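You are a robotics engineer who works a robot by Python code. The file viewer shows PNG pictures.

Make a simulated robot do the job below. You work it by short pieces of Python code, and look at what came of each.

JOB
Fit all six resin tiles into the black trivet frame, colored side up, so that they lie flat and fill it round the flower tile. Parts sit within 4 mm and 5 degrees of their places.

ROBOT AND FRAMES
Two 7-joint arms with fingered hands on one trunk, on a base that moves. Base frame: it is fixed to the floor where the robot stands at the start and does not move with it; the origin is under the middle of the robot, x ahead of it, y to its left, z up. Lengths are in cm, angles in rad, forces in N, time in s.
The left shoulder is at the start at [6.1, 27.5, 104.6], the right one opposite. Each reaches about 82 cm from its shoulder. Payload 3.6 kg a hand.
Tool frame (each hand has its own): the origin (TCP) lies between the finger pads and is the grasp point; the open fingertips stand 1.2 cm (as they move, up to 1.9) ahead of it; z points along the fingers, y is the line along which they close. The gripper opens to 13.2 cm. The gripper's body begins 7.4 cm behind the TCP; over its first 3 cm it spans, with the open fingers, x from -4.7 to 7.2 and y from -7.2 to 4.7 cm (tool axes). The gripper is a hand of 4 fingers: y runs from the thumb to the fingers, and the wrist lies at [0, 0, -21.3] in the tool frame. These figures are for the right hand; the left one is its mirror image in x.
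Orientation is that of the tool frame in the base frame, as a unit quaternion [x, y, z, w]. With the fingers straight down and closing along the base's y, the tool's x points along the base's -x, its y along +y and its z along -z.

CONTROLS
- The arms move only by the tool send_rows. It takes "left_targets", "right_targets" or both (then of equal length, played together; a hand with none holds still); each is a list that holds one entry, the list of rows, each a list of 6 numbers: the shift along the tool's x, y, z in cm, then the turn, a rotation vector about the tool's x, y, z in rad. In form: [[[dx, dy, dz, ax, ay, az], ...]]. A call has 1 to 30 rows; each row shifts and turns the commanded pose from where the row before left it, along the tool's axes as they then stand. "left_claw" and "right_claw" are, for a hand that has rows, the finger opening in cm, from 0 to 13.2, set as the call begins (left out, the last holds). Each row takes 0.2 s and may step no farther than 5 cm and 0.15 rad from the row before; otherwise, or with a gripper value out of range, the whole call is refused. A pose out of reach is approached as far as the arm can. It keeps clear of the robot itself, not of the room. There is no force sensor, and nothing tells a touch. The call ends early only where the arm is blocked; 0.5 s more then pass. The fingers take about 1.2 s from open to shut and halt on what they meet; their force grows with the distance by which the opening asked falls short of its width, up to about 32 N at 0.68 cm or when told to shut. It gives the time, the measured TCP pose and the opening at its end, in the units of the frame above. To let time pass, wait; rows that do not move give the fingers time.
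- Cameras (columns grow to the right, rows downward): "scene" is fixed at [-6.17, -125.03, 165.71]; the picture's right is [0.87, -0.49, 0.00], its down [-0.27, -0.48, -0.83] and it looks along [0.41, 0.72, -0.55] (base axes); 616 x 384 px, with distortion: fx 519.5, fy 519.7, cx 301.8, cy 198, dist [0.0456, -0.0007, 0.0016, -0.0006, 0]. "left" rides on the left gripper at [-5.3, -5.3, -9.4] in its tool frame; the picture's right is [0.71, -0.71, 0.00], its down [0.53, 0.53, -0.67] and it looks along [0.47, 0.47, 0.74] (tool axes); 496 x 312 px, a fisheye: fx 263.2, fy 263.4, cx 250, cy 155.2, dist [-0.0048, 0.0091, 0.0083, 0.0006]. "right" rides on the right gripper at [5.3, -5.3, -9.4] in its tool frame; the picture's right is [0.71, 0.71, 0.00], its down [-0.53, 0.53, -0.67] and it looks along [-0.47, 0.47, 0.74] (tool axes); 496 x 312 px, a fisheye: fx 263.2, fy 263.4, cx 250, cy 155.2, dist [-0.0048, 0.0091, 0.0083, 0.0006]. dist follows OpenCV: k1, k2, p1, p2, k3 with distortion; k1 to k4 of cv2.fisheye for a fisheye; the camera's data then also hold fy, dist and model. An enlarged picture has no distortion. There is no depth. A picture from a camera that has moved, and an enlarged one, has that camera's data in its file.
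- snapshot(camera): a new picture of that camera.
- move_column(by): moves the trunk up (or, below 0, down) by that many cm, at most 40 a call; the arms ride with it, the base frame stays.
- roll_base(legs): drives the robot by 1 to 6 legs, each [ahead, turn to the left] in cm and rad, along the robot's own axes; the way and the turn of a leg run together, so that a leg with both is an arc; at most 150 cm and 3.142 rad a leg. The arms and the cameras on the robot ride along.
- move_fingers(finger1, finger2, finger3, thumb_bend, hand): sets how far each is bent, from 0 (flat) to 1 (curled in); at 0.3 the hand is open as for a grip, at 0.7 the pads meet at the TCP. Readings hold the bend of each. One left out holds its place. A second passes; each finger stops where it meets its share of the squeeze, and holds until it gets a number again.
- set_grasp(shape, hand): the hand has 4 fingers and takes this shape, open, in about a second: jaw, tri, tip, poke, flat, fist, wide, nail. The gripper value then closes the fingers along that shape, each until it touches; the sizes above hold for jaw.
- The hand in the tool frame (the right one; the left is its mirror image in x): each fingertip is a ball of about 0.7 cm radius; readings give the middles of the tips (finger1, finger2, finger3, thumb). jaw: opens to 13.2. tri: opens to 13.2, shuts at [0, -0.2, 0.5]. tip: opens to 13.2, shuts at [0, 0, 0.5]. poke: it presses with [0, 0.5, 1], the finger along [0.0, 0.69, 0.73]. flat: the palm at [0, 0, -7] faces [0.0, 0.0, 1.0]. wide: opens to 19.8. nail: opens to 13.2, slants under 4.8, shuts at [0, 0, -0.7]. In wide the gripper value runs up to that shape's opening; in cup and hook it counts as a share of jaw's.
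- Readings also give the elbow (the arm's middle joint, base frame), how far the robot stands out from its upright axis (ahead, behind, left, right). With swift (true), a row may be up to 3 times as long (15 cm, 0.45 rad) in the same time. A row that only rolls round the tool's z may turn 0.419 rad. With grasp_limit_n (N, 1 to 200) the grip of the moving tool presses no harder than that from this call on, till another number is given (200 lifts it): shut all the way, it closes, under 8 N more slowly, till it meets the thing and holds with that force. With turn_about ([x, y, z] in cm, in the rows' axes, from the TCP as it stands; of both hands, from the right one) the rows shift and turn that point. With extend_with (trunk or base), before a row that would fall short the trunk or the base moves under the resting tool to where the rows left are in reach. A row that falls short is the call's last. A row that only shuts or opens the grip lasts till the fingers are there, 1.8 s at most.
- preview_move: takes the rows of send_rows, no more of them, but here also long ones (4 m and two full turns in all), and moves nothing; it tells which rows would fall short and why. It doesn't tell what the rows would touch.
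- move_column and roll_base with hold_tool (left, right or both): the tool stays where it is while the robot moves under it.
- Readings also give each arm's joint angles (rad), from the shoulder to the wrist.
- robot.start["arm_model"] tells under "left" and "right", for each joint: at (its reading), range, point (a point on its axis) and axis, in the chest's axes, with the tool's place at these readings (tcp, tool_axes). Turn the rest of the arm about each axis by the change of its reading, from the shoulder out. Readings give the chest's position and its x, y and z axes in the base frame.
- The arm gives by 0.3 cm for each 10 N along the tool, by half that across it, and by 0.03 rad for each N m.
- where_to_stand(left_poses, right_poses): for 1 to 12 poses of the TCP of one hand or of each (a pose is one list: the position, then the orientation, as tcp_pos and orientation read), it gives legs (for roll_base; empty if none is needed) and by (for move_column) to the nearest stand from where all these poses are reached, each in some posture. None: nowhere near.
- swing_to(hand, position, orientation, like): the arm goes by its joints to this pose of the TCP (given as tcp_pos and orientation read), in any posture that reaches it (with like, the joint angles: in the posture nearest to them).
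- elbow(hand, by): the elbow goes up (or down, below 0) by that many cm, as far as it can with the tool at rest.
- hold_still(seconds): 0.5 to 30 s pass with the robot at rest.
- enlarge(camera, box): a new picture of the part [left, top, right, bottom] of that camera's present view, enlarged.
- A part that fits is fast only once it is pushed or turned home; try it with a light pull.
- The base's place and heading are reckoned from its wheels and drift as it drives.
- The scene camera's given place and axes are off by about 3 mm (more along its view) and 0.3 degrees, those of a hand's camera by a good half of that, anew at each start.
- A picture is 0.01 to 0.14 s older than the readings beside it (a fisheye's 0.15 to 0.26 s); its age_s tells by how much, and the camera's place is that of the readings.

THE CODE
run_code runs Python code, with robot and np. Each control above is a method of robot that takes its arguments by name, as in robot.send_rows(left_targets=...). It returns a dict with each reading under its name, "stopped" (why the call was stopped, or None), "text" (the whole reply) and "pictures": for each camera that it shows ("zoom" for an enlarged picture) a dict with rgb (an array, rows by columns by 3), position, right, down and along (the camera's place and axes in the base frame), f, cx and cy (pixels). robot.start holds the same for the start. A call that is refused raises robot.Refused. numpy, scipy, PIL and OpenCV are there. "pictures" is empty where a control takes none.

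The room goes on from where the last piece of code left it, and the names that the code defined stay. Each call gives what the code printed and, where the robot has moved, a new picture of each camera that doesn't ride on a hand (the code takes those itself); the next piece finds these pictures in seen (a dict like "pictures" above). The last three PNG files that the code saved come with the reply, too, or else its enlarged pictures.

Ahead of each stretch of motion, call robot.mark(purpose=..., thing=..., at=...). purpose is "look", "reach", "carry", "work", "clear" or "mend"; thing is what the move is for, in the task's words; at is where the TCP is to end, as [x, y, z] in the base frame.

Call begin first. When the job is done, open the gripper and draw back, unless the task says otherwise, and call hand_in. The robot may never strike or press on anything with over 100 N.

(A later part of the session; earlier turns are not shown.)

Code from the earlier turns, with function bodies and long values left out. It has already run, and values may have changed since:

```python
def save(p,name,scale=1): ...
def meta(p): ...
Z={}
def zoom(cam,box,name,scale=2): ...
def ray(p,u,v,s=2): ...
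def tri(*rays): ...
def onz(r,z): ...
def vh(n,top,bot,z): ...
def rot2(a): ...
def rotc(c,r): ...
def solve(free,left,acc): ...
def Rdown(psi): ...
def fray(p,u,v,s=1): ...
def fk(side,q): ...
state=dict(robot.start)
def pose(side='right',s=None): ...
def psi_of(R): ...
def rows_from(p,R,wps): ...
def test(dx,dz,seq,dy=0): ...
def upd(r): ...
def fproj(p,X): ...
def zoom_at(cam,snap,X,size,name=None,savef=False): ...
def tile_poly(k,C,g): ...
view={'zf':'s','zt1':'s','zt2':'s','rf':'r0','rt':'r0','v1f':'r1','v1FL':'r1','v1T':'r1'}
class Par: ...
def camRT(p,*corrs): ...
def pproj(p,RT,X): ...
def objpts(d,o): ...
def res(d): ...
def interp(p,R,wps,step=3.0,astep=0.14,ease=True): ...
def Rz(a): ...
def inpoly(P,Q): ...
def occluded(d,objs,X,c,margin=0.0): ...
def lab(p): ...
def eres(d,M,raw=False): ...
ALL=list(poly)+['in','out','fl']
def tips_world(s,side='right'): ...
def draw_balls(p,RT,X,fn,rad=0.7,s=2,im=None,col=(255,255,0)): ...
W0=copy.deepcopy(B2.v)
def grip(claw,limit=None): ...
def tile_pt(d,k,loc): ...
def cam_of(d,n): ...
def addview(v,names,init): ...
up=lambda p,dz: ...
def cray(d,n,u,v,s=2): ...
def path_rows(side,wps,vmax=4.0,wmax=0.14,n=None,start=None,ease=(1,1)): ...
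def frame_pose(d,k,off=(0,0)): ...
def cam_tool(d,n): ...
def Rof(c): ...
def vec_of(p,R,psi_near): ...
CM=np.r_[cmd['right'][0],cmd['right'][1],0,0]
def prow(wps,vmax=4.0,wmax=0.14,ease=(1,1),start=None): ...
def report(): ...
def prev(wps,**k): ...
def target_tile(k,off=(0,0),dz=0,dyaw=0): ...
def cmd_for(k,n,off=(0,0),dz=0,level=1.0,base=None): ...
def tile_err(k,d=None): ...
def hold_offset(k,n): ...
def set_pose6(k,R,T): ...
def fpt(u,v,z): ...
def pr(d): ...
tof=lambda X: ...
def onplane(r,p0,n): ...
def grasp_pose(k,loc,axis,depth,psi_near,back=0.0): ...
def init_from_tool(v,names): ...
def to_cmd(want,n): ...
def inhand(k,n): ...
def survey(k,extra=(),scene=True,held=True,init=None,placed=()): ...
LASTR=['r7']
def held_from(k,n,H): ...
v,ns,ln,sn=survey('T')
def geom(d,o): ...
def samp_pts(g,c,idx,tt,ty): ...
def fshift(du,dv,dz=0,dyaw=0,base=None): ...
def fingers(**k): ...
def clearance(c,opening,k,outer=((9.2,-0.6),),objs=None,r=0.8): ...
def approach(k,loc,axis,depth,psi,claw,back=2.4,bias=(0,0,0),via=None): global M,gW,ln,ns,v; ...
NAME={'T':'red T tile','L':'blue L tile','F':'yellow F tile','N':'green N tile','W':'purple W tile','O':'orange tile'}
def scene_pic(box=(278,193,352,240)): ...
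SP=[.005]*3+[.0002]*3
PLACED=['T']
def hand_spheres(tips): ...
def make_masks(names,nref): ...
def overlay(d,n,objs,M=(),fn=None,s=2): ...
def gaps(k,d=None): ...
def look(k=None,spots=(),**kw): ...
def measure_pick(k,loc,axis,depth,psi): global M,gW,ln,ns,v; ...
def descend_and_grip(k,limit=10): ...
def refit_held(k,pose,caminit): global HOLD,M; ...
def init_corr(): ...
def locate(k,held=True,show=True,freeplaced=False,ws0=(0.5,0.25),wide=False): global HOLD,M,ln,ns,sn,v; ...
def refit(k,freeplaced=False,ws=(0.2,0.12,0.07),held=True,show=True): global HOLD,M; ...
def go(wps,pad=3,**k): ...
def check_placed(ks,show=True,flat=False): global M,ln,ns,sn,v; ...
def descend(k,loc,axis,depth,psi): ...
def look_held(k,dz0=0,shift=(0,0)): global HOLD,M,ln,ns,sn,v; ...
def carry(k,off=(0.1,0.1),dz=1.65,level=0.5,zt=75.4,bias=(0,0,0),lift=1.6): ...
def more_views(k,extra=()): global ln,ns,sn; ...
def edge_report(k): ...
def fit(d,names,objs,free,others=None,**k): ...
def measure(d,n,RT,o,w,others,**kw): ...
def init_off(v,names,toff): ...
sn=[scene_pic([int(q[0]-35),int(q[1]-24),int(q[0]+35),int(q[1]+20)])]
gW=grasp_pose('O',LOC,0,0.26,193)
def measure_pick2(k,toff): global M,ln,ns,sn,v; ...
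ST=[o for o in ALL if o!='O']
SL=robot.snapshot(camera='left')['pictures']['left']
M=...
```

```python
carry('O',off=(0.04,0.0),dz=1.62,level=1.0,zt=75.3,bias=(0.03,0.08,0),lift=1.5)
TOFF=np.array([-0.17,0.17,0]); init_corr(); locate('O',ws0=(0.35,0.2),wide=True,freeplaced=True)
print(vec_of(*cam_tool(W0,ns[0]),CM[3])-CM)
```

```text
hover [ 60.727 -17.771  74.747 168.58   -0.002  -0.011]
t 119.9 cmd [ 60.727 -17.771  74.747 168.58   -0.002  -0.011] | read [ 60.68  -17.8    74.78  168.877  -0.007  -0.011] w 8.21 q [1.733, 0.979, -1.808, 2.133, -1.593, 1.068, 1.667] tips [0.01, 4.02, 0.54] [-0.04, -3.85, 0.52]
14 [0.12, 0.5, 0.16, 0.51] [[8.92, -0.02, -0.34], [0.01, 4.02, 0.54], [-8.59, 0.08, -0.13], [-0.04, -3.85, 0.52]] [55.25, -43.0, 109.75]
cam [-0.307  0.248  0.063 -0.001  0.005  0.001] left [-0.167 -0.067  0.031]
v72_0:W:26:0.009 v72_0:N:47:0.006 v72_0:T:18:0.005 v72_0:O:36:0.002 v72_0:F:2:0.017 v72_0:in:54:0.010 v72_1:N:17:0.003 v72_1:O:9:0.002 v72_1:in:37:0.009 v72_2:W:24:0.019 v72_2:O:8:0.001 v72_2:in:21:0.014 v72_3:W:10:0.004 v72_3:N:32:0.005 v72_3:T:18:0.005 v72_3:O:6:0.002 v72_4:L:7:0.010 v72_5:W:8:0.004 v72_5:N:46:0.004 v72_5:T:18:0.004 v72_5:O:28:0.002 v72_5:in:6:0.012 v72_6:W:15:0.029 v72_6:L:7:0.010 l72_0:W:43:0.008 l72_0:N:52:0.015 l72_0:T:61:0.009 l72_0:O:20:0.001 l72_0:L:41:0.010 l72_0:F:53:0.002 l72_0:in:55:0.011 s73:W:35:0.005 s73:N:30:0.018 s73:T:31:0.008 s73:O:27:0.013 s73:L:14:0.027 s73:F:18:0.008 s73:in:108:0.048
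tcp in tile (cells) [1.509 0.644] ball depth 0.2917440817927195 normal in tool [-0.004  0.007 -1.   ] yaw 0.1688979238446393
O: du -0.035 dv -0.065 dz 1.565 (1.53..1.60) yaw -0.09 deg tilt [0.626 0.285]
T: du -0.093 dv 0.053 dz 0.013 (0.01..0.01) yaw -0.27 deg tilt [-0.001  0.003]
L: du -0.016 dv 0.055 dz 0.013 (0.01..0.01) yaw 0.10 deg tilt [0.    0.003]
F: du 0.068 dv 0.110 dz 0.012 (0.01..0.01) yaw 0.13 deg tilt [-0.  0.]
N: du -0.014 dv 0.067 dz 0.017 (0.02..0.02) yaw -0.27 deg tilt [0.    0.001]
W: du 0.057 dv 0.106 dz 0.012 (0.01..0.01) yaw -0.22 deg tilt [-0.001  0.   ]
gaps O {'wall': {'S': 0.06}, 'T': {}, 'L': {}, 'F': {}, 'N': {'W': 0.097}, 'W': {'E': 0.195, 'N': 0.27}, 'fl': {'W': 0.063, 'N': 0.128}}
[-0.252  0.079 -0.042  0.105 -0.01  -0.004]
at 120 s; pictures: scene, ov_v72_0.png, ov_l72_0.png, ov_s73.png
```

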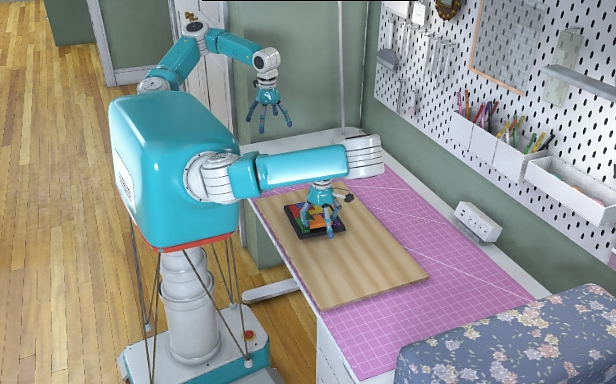

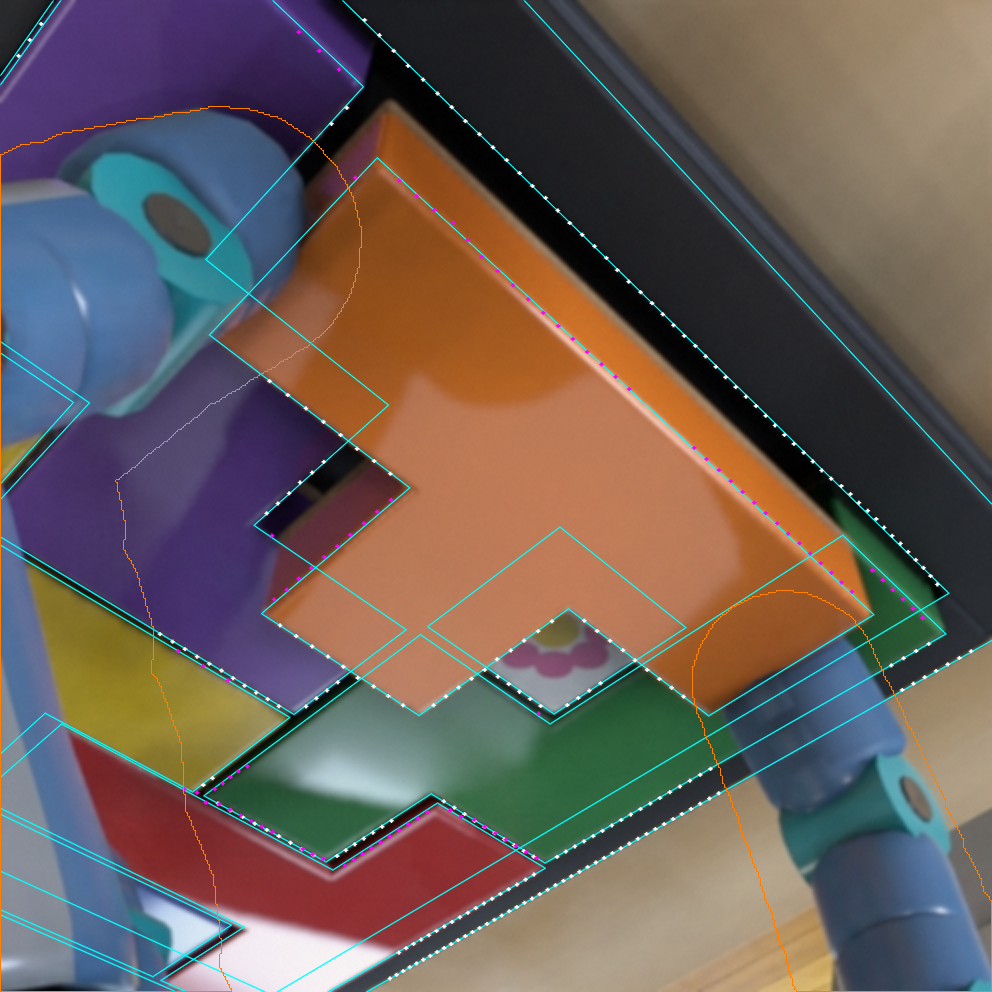

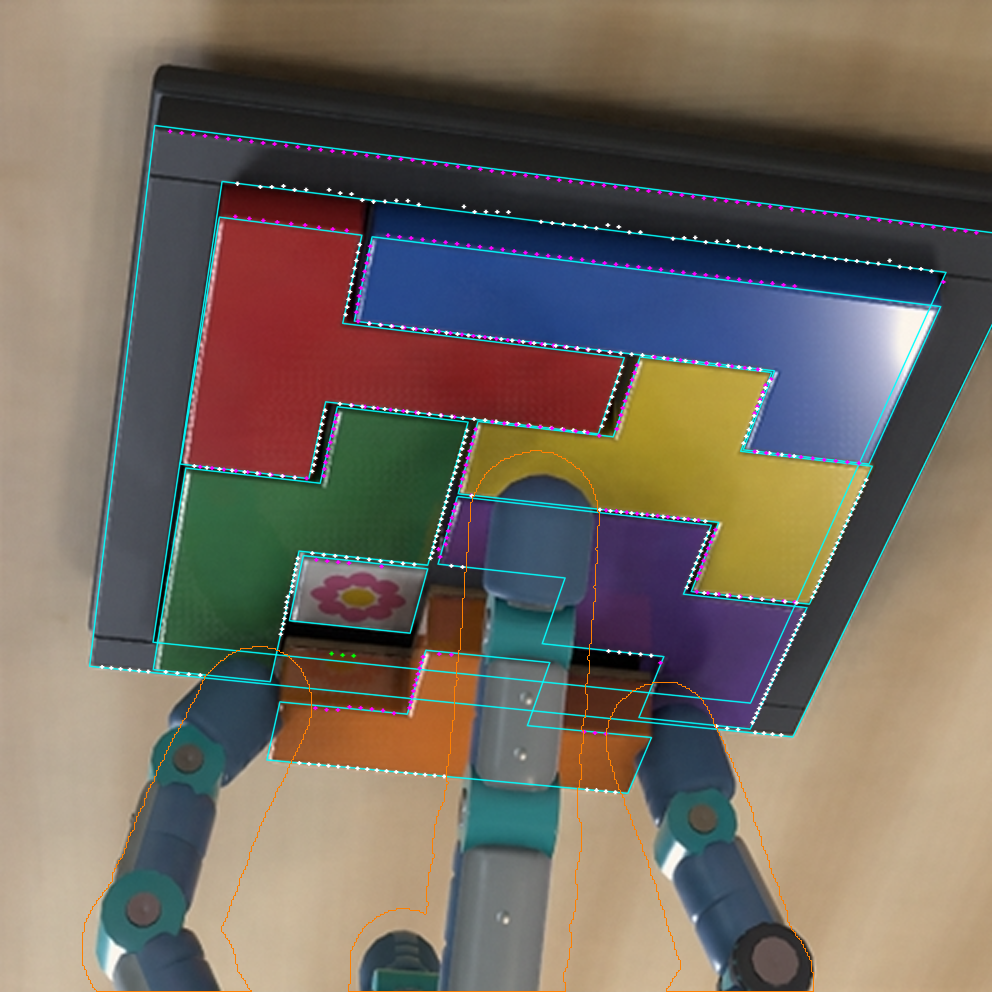

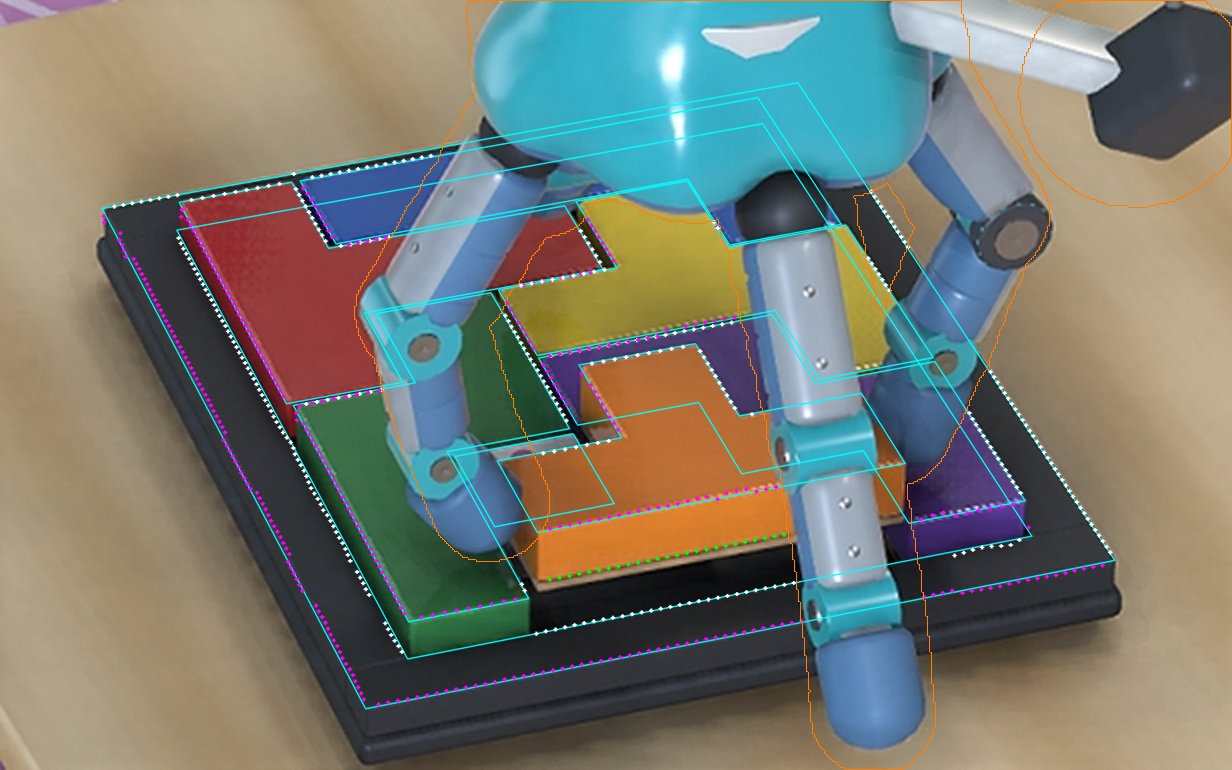

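```python
c1=cmd_for('O',ns[0],off=(0.025,-0.11),dz=1.42,level=0.7)
c2=cmd_for('O',ns[0],off=(0.025,-0.11),dz=1.10,level=0.7)
print(CM,c1,c2)
robot.mark(purpose='carry',thing=NAME['O'],at=[*map(float,c2[:3])])
go([c1,c2],vmax=0.22)
print(state['right_bend'],state['right_gripper_width'])
init_corr(); locate('O',freeplaced=True,ws0=(0.25,0.15))
print(vec_of(*cam_tool(W0,ns[0]),CM[3])-CM)
```

```text
[ 60.727 -17.771  74.747 168.58   -0.002  -0.011] [ 60.777 -17.829  74.604 168.675   0.001  -0.004] [ 60.777 -17.829  74.284 168.675   0.001  -0.004]
t 121.4 cmd [ 60.777 -17.829  74.284 168.675   0.001  -0.004] | read [ 60.75  -17.84   74.32  168.804   0.001  -0.007] w 8.26 q [1.728, 0.972, -1.813, 2.131, -1.613, 1.068, 1.679] tips [0.01, 4.02, 0.54] [-0.04, -3.85, 0.52]
[0.12, 0.5, 0.16, 0.51] 8.26
cam [-0.302  0.306  0.094  0.001  0.003  0.002] left [-0.183 -0.064 -0.024]
v74_0:W:29:0.007 v74_0:N:49:0.003 v74_0:T:16:0.003 v74_0:O:37:0.002 v74_0:F:4:0.010 v74_0:in:56:0.010 v74_1:N:16:0.001 v74_1:O:7:0.003 v74_1:in:36:0.009 v74_2:W:19:0.012 v74_2:O:8:0.001 v74_2:in:20:0.006 v74_3:W:13:0.006 v74_3:N:34:0.006 v74_3:T:16:0.006 v74_3:O:3:0.002 v74_3:F:4:0.015 v74_4:L:9:0.010 v74_5:W:13:0.003 v74_5:N:7:0.001 v74_5:O:2:0.003 v74_5:L:9:0.015 v74_5:F:4:0.008 v74_6:W:10:0.003 v74_6:N:47:0.004 v74_6:T:16:0.005 v74_6:O:21:0.003 v74_6:in:6:0.012 v74_7:W:12:0.023 v74_7:L:9:0.012 l74_0:W:42:0.013 l74_0:N:49:0.016 l74_0:T:61:0.011 l74_0:O:22:0.001 l74_0:L:40:0.010 l74_0:F:52:0.002 l74_0:in:94:0.013 s75:W:34:0.009 s75:N:29:0.021 s75:T:30:0.006 s75:O:27:0.002 s75:L:15:0.024 s75:F:19:0.013 s75:in:107:0.046
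tcp in tile (cells) [1.507 0.644] ball depth 0.2899477742318114 normal in tool [-0.003  0.005 -1.   ] yaw 0.11144203106874784
O: du 0.044 dv -0.055 dz 1.162 (1.14..1.19) yaw -0.08 deg tilt [ 0.465 -0.068]
T: du -0.091 dv 0.053 dz 0.013 (0.01..0.01) yaw -0.30 deg tilt [-0.002  0.007]
L: du -0.009 dv 0.064 dz 0.015 (0.01..0.02) yaw 0.19 deg tilt [0.001 0.006]
F: du 0.062 dv 0.112 dz 0.012 (0.01..0.01) yaw 0.24 deg tilt [-0.     0.001]
N: du -0.014 dv 0.071 dz 0.019 (0.02..0.02) yaw -0.27 deg tilt [0.001 0.   ]
W: du 0.057 dv 0.121 dz 0.012 (0.01..0.01) yaw -0.09 deg tilt [-0.002  0.002]
gaps O {'wall': {'S': 0.066}, 'T': {}, 'L': {}, 'F': {}, 'N': {'W': 0.183}, 'W': {'E': 0.117, 'N': 0.279}, 'fl': {'W': 0.149, 'N': 0.123}}
[-0.228  0.131  0.021 -0.035 -0.005 -0.008]
at 121 s; pictures: scene, ov_v74_0.png, ov_l74_0.png, ov_s75.png
```

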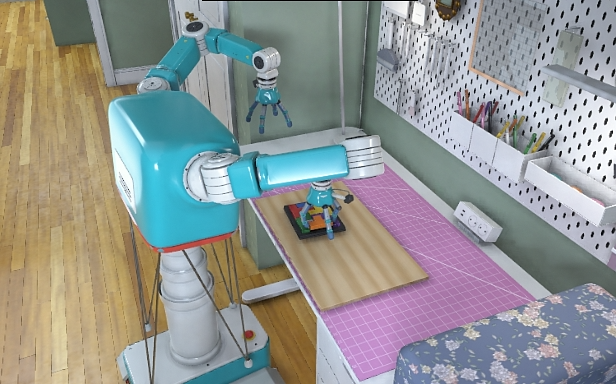

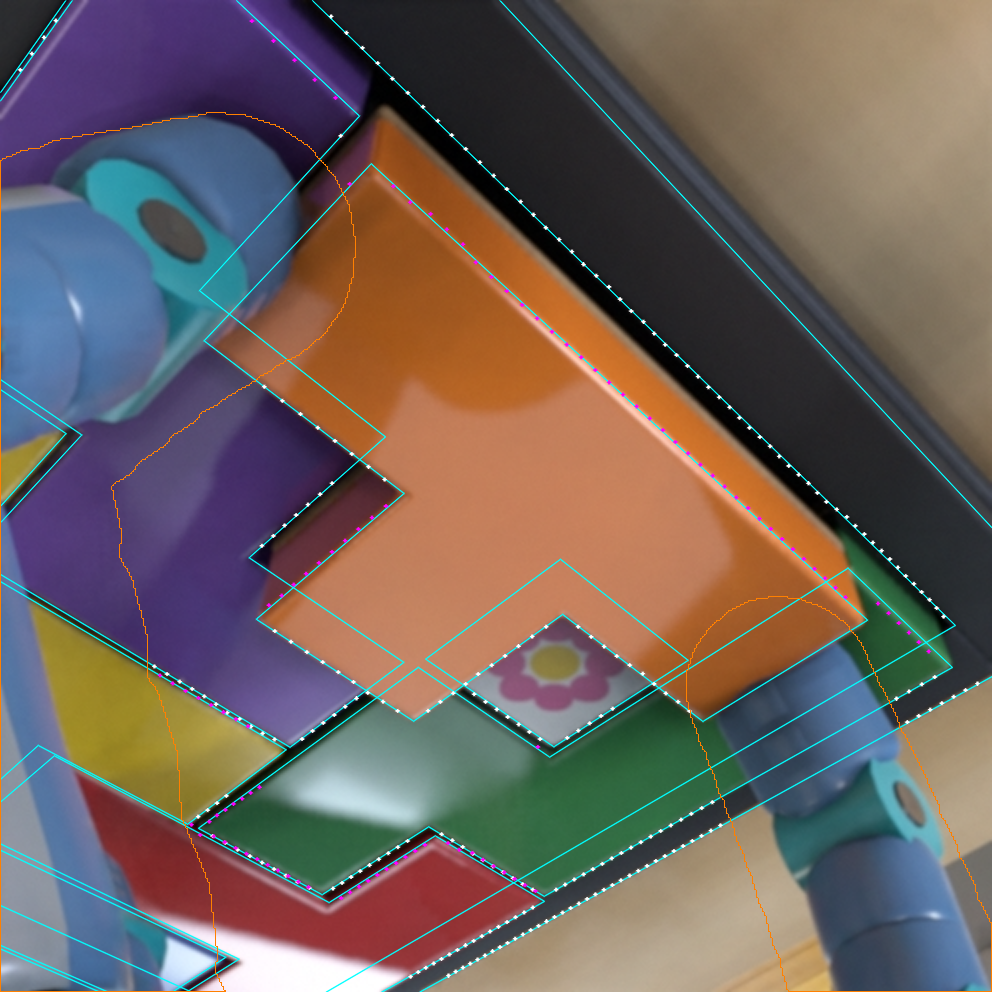

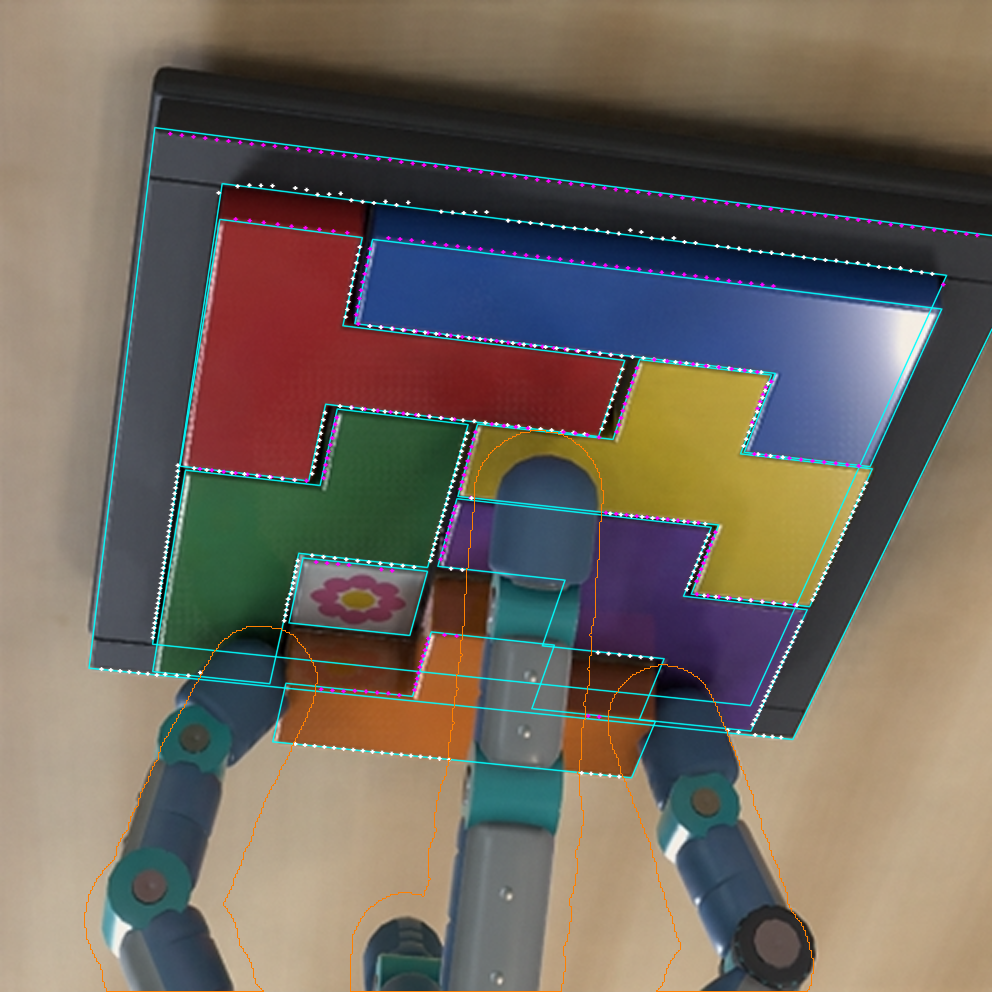

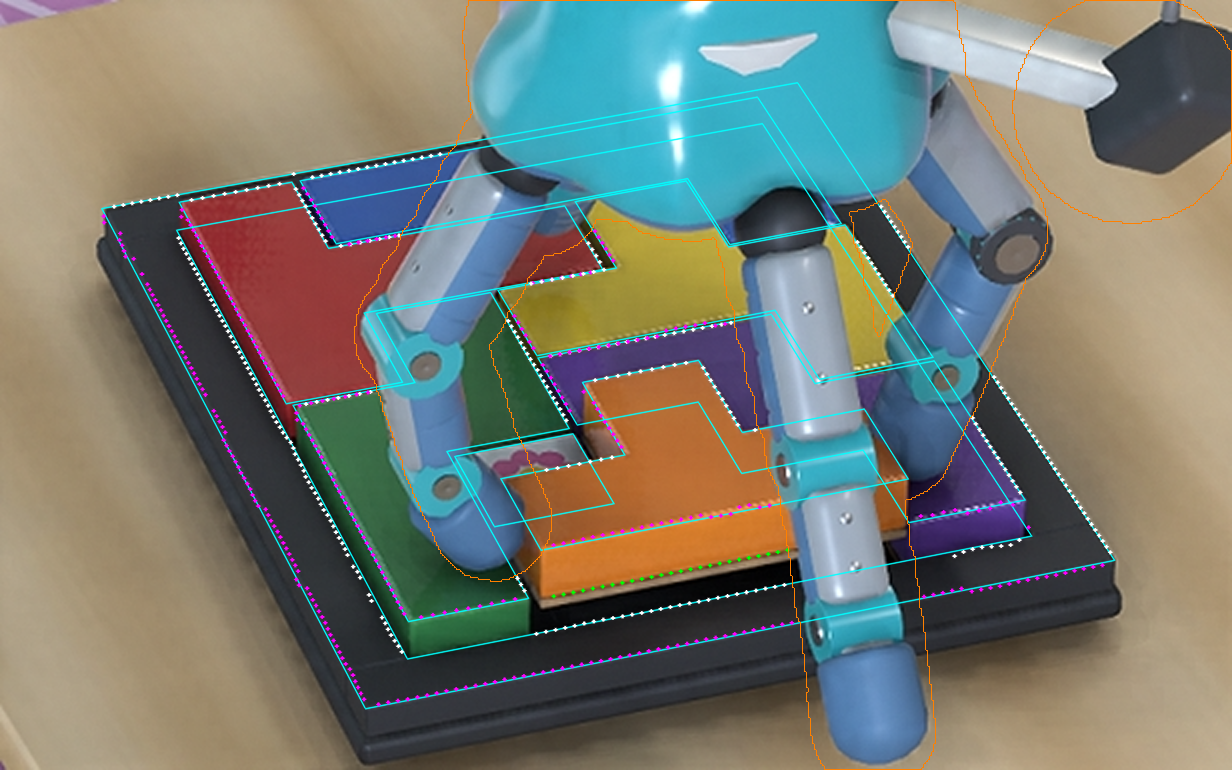

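```python
go([fshift(0.0,0.01,-0.10),fshift(0.0,0.07,-0.14)],vmax=0.1)
print(state['right_bend'],state['right_gripper_width'])
init_corr(); locate('O',freeplaced=True,ws0=(0.25,0.15),show=False)
print(vec_of(*cam_tool(W0,ns[0]),CM[3])-CM)
overlay(W0,ns[0],ALL,M); overlay(W0,sn[0],ALL,M)
```

```text
t 122.9 cmd [ 60.791 -17.76   74.144 168.675   0.001  -0.004] | read [ 60.76  -17.76   74.39  168.966  -0.002  -0.007] w 8.26 q [1.724, 0.969, -1.812, 2.124, -1.609, 1.068, 1.676] tips [0.01, 4.02, 0.54] [-0.04, -3.85, 0.52]
[0.12, 0.5, 0.16, 0.51] 8.26
cam [-0.278  0.345  0.141  0.001  0.003  0.   ] left [-0.145 -0.033  0.003]
v76_0:W:28:0.009 v76_0:N:50:0.004 v76_0:T:16:0.006 v76_0:O:31:0.002 v76_0:in:55:0.005 v76_1:N:16:0.005 v76_1:O:8:0.004 v76_1:in:36:0.007 v76_2:W:22:0.011 v76_2:O:8:0.001 v76_2:in:20:0.011 v76_3:W:13:0.004 v76_3:N:34:0.003 v76_3:T:16:0.004 v76_4:L:11:0.011 v76_5:W:12:0.004 v76_5:N:7:0.002 v76_5:O:2:0.002 v76_5:L:11:0.015 v76_5:F:4:0.022 v76_6:W:10:0.005 v76_6:N:49:0.003 v76_6:T:16:0.006 v76_6:O:26:0.003 v76_6:in:6:0.003 v76_7:W:13:0.022 v76_7:L:11:0.012 l76_0:W:41:0.015 l76_0:N:47:0.011 l76_0:T:56:0.011 l76_0:O:21:0.001 l76_0:L:41:0.010 l76_0:F:52:0.002 l76_0:in:56:0.009 s77:W:34:0.008 s77:N:29:0.022 s77:T:30:0.006 s77:O:27:0.003 s77:L:15:0.020 s77:F:19:0.011 s77:in:106:0.042
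tcp in tile (cells) [1.508 0.644] ball depth 0.2927032446443728 normal in tool [-0.005  0.004 -1.   ] yaw 0.1189518765127957
O: du 0.042 dv 0.042 dz 1.081 (1.06..1.10) yaw 0.00 deg tilt [0.402 0.147]
T: du -0.089 dv 0.055 dz 0.013 (0.01..0.01) yaw -0.34 deg tilt [-0.003  0.01 ]
L: du -0.014 dv 0.071 dz 0.017 (0.02..0.02) yaw 0.23 deg tilt [0.001 0.008]
F: du 0.068 dv 0.110 dz 0.013 (0.01..0.01) yaw 0.19 deg tilt [-0.     0.002]
N: du -0.013 dv 0.076 dz 0.020 (0.02..0.02) yaw -0.24 deg tilt [0.002 0.   ]
W: du 0.057 dv 0.118 dz 0.012 (0.01..0.01) yaw -0.09 deg tilt [-0.003  0.004]
gaps O {'wall': {'S': 0.167}, 'T': {}, 'L': {}, 'F': {}, 'N': {'W': 0.173}, 'W': {'E': 0.12, 'N': 0.174}, 'fl': {'W': 0.142, 'N': 0.032}}
[-0.222  0.157  0.077  0.058 -0.008 -0.008]
at 123 s; pictures: scene, ov_v76_0.png, ov_s77.png
```

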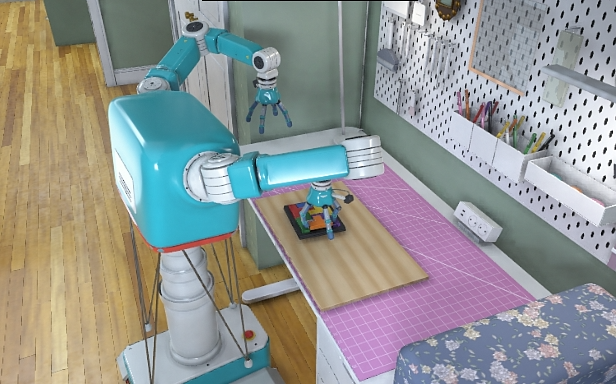

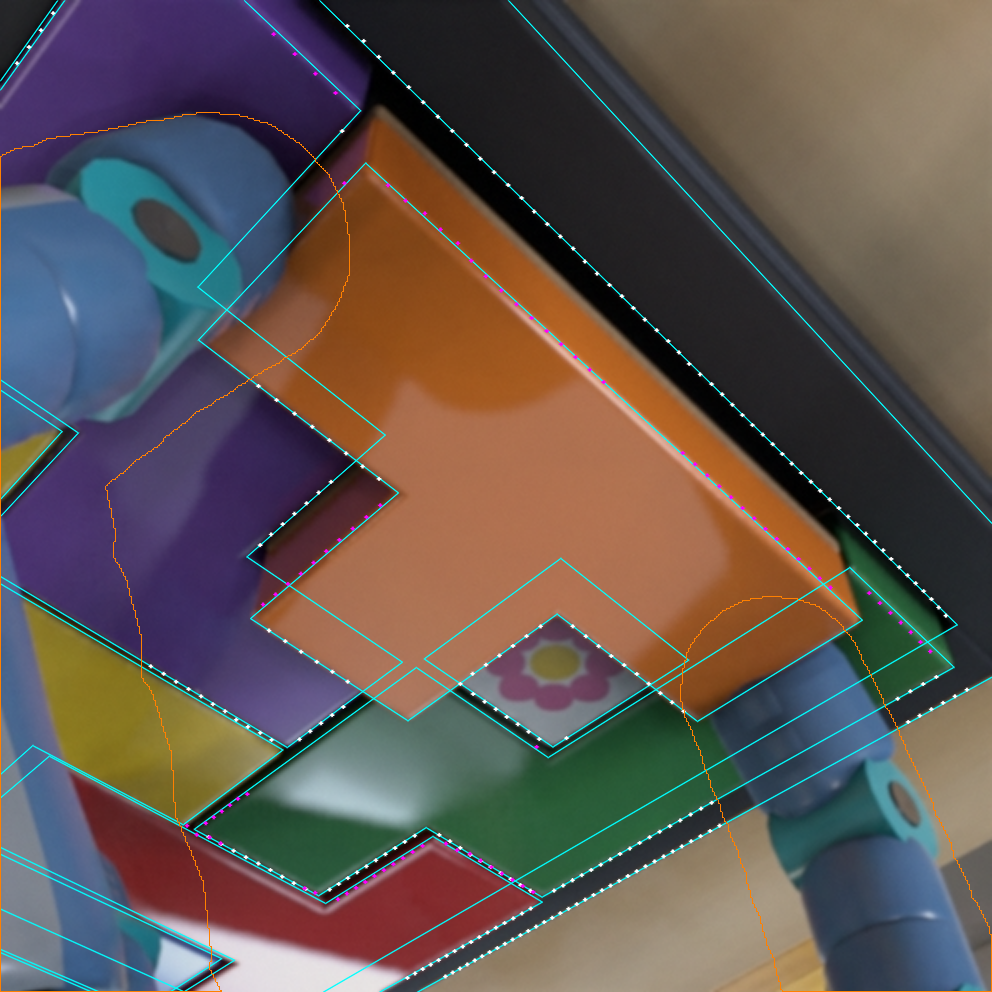

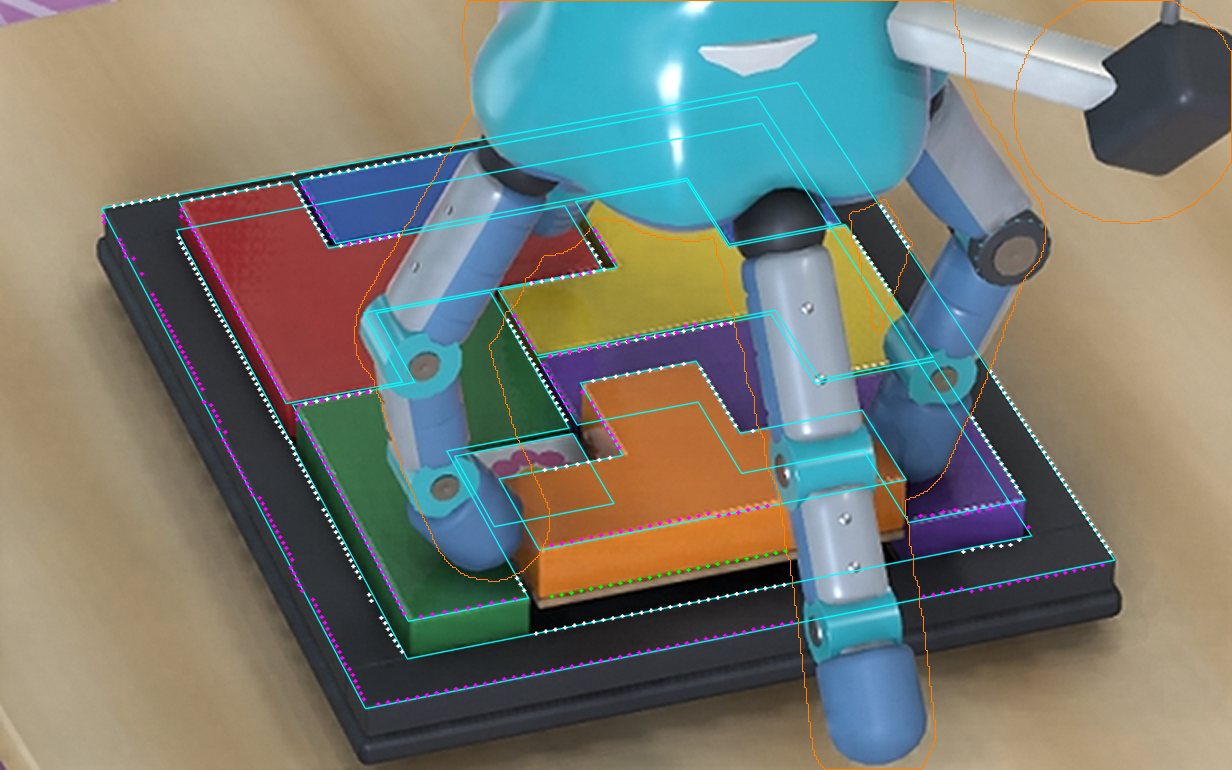

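```python
robot.mark(purpose='clear',thing=NAME['O'],at=[*map(float,CM[:3])])
grip(7.8)
print(state['right_bend'],state['right_fingertips'])
W0['O']=target_tile('O',(0.04,0.02))['O']
if 'O' not in PLACED: PLACED.append('O')
check_placed(['O','W','F','N','L','T']); gaps('O')
```

```text
t 124.4 cmd [ 60.791 -17.76   74.144 168.675   0.001  -0.004] | read [ 60.76  -17.73   74.41  168.716  -0.005  -0.007] w 8.05 q [1.724, 0.967, -1.812, 2.124, -1.609, 1.068, 1.676] tips [0.01, 4.87, 0.41] [-0.04, -4.6, 0.48]
[0.07, 0.45, 0.09, 0.46] [[9.3, 0.03, -0.7], [0.01, 4.87, 0.41], [-9.25, 0.01, -0.55], [-0.04, -4.6, 0.48]]
O: du 0.104 dv 0.010 dz 0.012 (0.00..0.02) yaw 0.15 deg tilt [0.152 0.099]
W: du 0.042 dv 0.123 dz 0.012 (0.01..0.01) yaw -0.28 deg tilt [-0.002  0.006]
F: du 0.056 dv 0.123 dz 0.013 (0.01..0.01) yaw 0.11 deg tilt [0.    0.004]
N: du -0.019 dv 0.083 dz 0.021 (0.02..0.02) yaw -0.26 deg tilt [0.003 0.001]
L: du -0.055 dv 0.061 dz 0.018 (0.02..0.02) yaw -0.05 deg tilt [0.001 0.013]
T: du -0.090 dv 0.062 dz 0.014 (0.01..0.01) yaw -0.31 deg tilt [-0.003  0.012]
gaps O {'wall': {'S': 0.121}, 'T': {}, 'L': {}, 'F': {}, 'N': {'W': 0.242}, 'W': {'E': 0.026, 'N': 0.205}, 'fl': {'W': 0.197, 'N': 0.073}}
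at 124 s; pictures: scene, ov_v78_0.png, ov_l78_0.png, ov_s79.png
```

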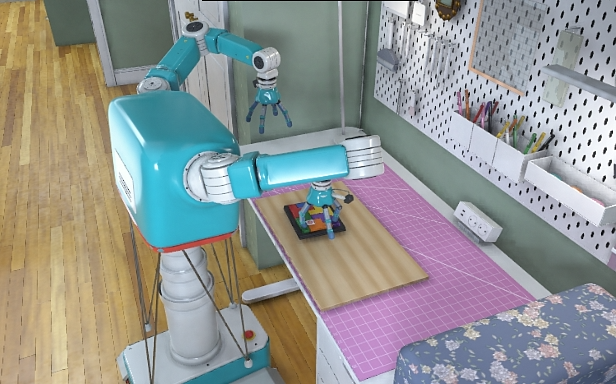

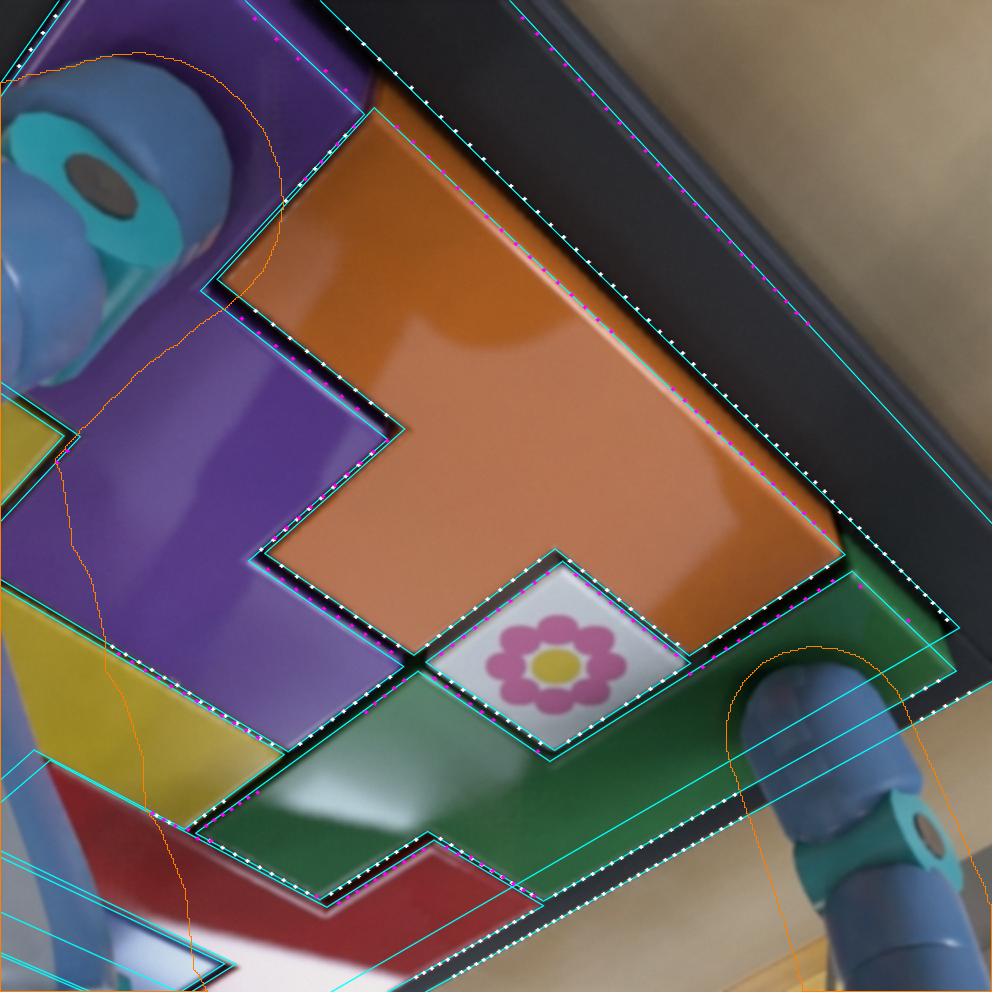

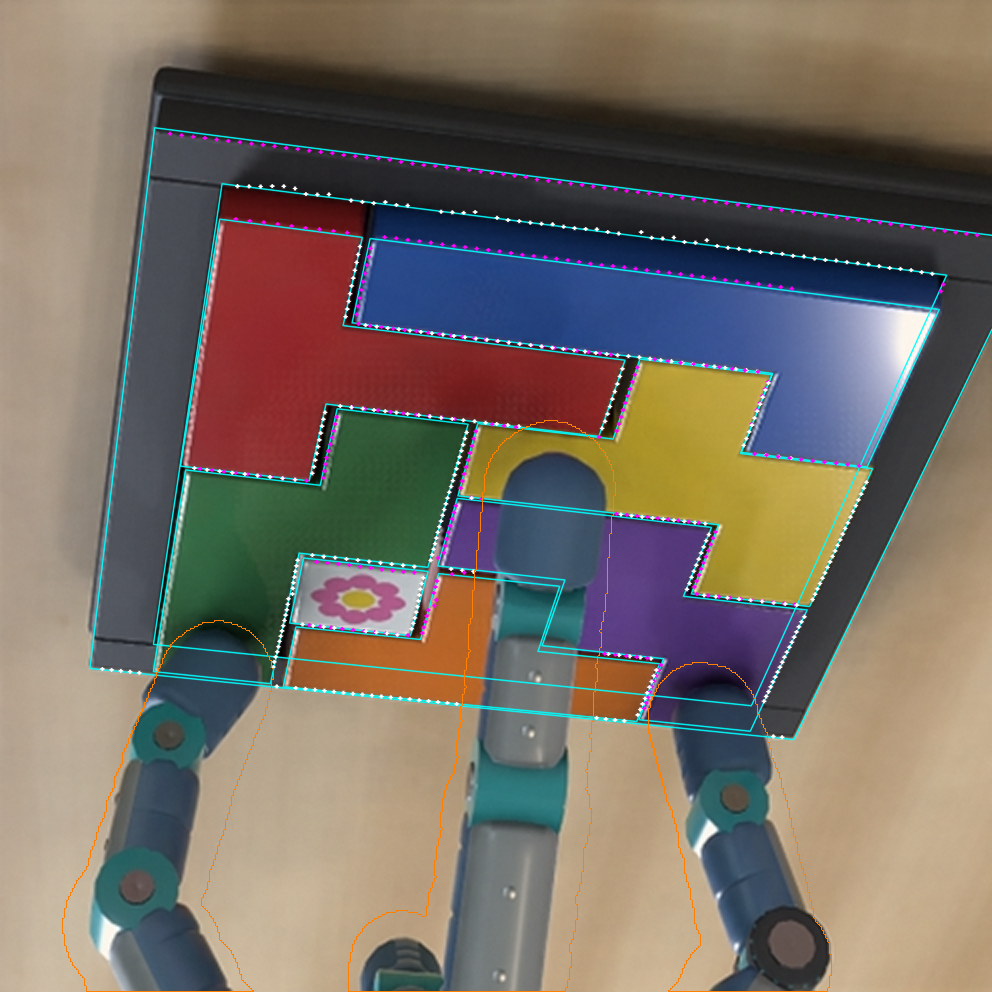

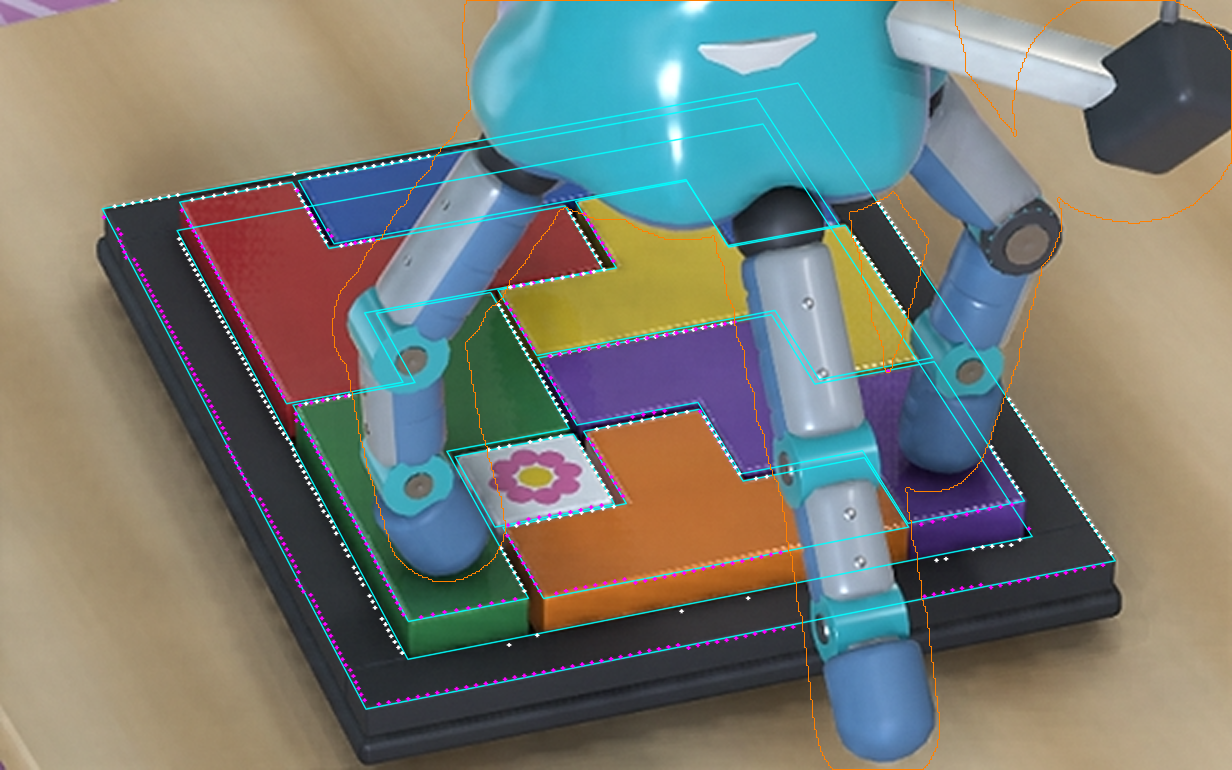

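```python
end=np.array([58.0,-24.0,90.0,CM[3],0,0]); up=fshift(0,0,2.0); mid=fshift(0,0,5.0)
rows,_=prow([up,mid,end],vmax=3.5); t=robot.preview_move(right_targets=[rows])['text']; print(t[:200]); assert 'every row is in reach' in t
robot.mark(purpose='clear',thing=NAME['O'],at=[*map(float,end[:3])])
go([up],vmax=1.6,pad=0,ease=(1,0))
go([mid,end],claw=11.0,vmax=3.5,ease=(0,1))
init_corr()
S=robot.snapshot(camera='right')['pictures']['right']; C0=fpt(6,7.2,72.9)
v,ns,ln=look('O',[(C0,200),(fpt(3,3,72.9),110),(fpt(9,3,72.9),110),(fpt(3,11,72.9),110),(fpt(9,11,72.9),110)])
init_off(v,ns,(-0.2,0.15,0)); LASTR[0]=v; sn=[scene_pic()]
make_masks(ns+ln+sn,ns[0])
fit(W0,ns,ALL,{v:[.3]*3+[.004]*3},ALL,ws=(0.5,0.3,0.15),verbose=False)
fr={v:[.2]*3+[.003]*3,view[ln[0]]:[.04]*3+[.0008]*3,sn[0]:SP}
for o in PLACED: fr[o]=[.1,.1,.02,.3,.03,.03]
M=fit(W0,ns+ln+sn,ALL,fr,ALL,ws=(0.25,0.13,0.07),verbose=False)
for o in PLACED: tile_err(o)
save(Z[ns[0]],'final_right.png',2); save(Z[ln[0]],'final_left.png',2); save(Z[sn[0]],'final_scene.png',2)
```

```text
every row is in reach
right fingertips at the last pose, as now bent (base frame): [[56.2, -33.1, 90.8], [53.3, -23.0, 89.6], [59.8, -15.0, 90.7], [62.5, -24.9, 89.6]]
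t 125.3 cmd [ 60.791 -17.76   76.144 168.675   0.001  -0.004] | read [ 60.72  -17.63   76.06  168.804   0.002  -0.006] w 7.9 q [1.758, 0.99, -1.787, 2.143, -1.569, 1.094, 1.669] tips [-0.02, 4.64, 0.45] [-0.04, -4.6, 0.48]
t 127.3 cmd [ 58.    -24.     90.    168.675   0.      0.   ] | read [ 57.78  -23.91   90.21  168.804  -0.001   0.002] w 11.03 q [1.965, 1.353, -1.634, 2.288, -1.234, 1.339, 1.456] tips [-0.05, 6.17, 0.6] [0.02, -6.15, 0.57]
T: du -0.086 dv 0.067 dz 0.045 (0.03..0.06) yaw -0.12 deg tilt [0.122 0.147]
L: du -0.050 dv 0.080 dz 0.058 (0.04..0.07) yaw 0.13 deg tilt [ 0.299 -0.053]
F: du 0.043 dv 0.115 dz 0.053 (0.03..0.08) yaw 0.22 deg tilt [ 0.44  -0.154]
N: du -0.013 dv 0.058 dz 0.055 (0.03..0.08) yaw -0.32 deg tilt [0.218 0.409]
W: du 0.031 dv 0.106 dz 0.057 (0.05..0.06) yaw -0.42 deg tilt [ 0.031 -0.086]
O: du 0.101 dv 0.026 dz 0.037 (0.04..0.04) yaw 0.11 deg tilt [ 0.04  -0.008]
at 127 s; pictures: scene, final_right.png, final_left.png, final_scene.png
```

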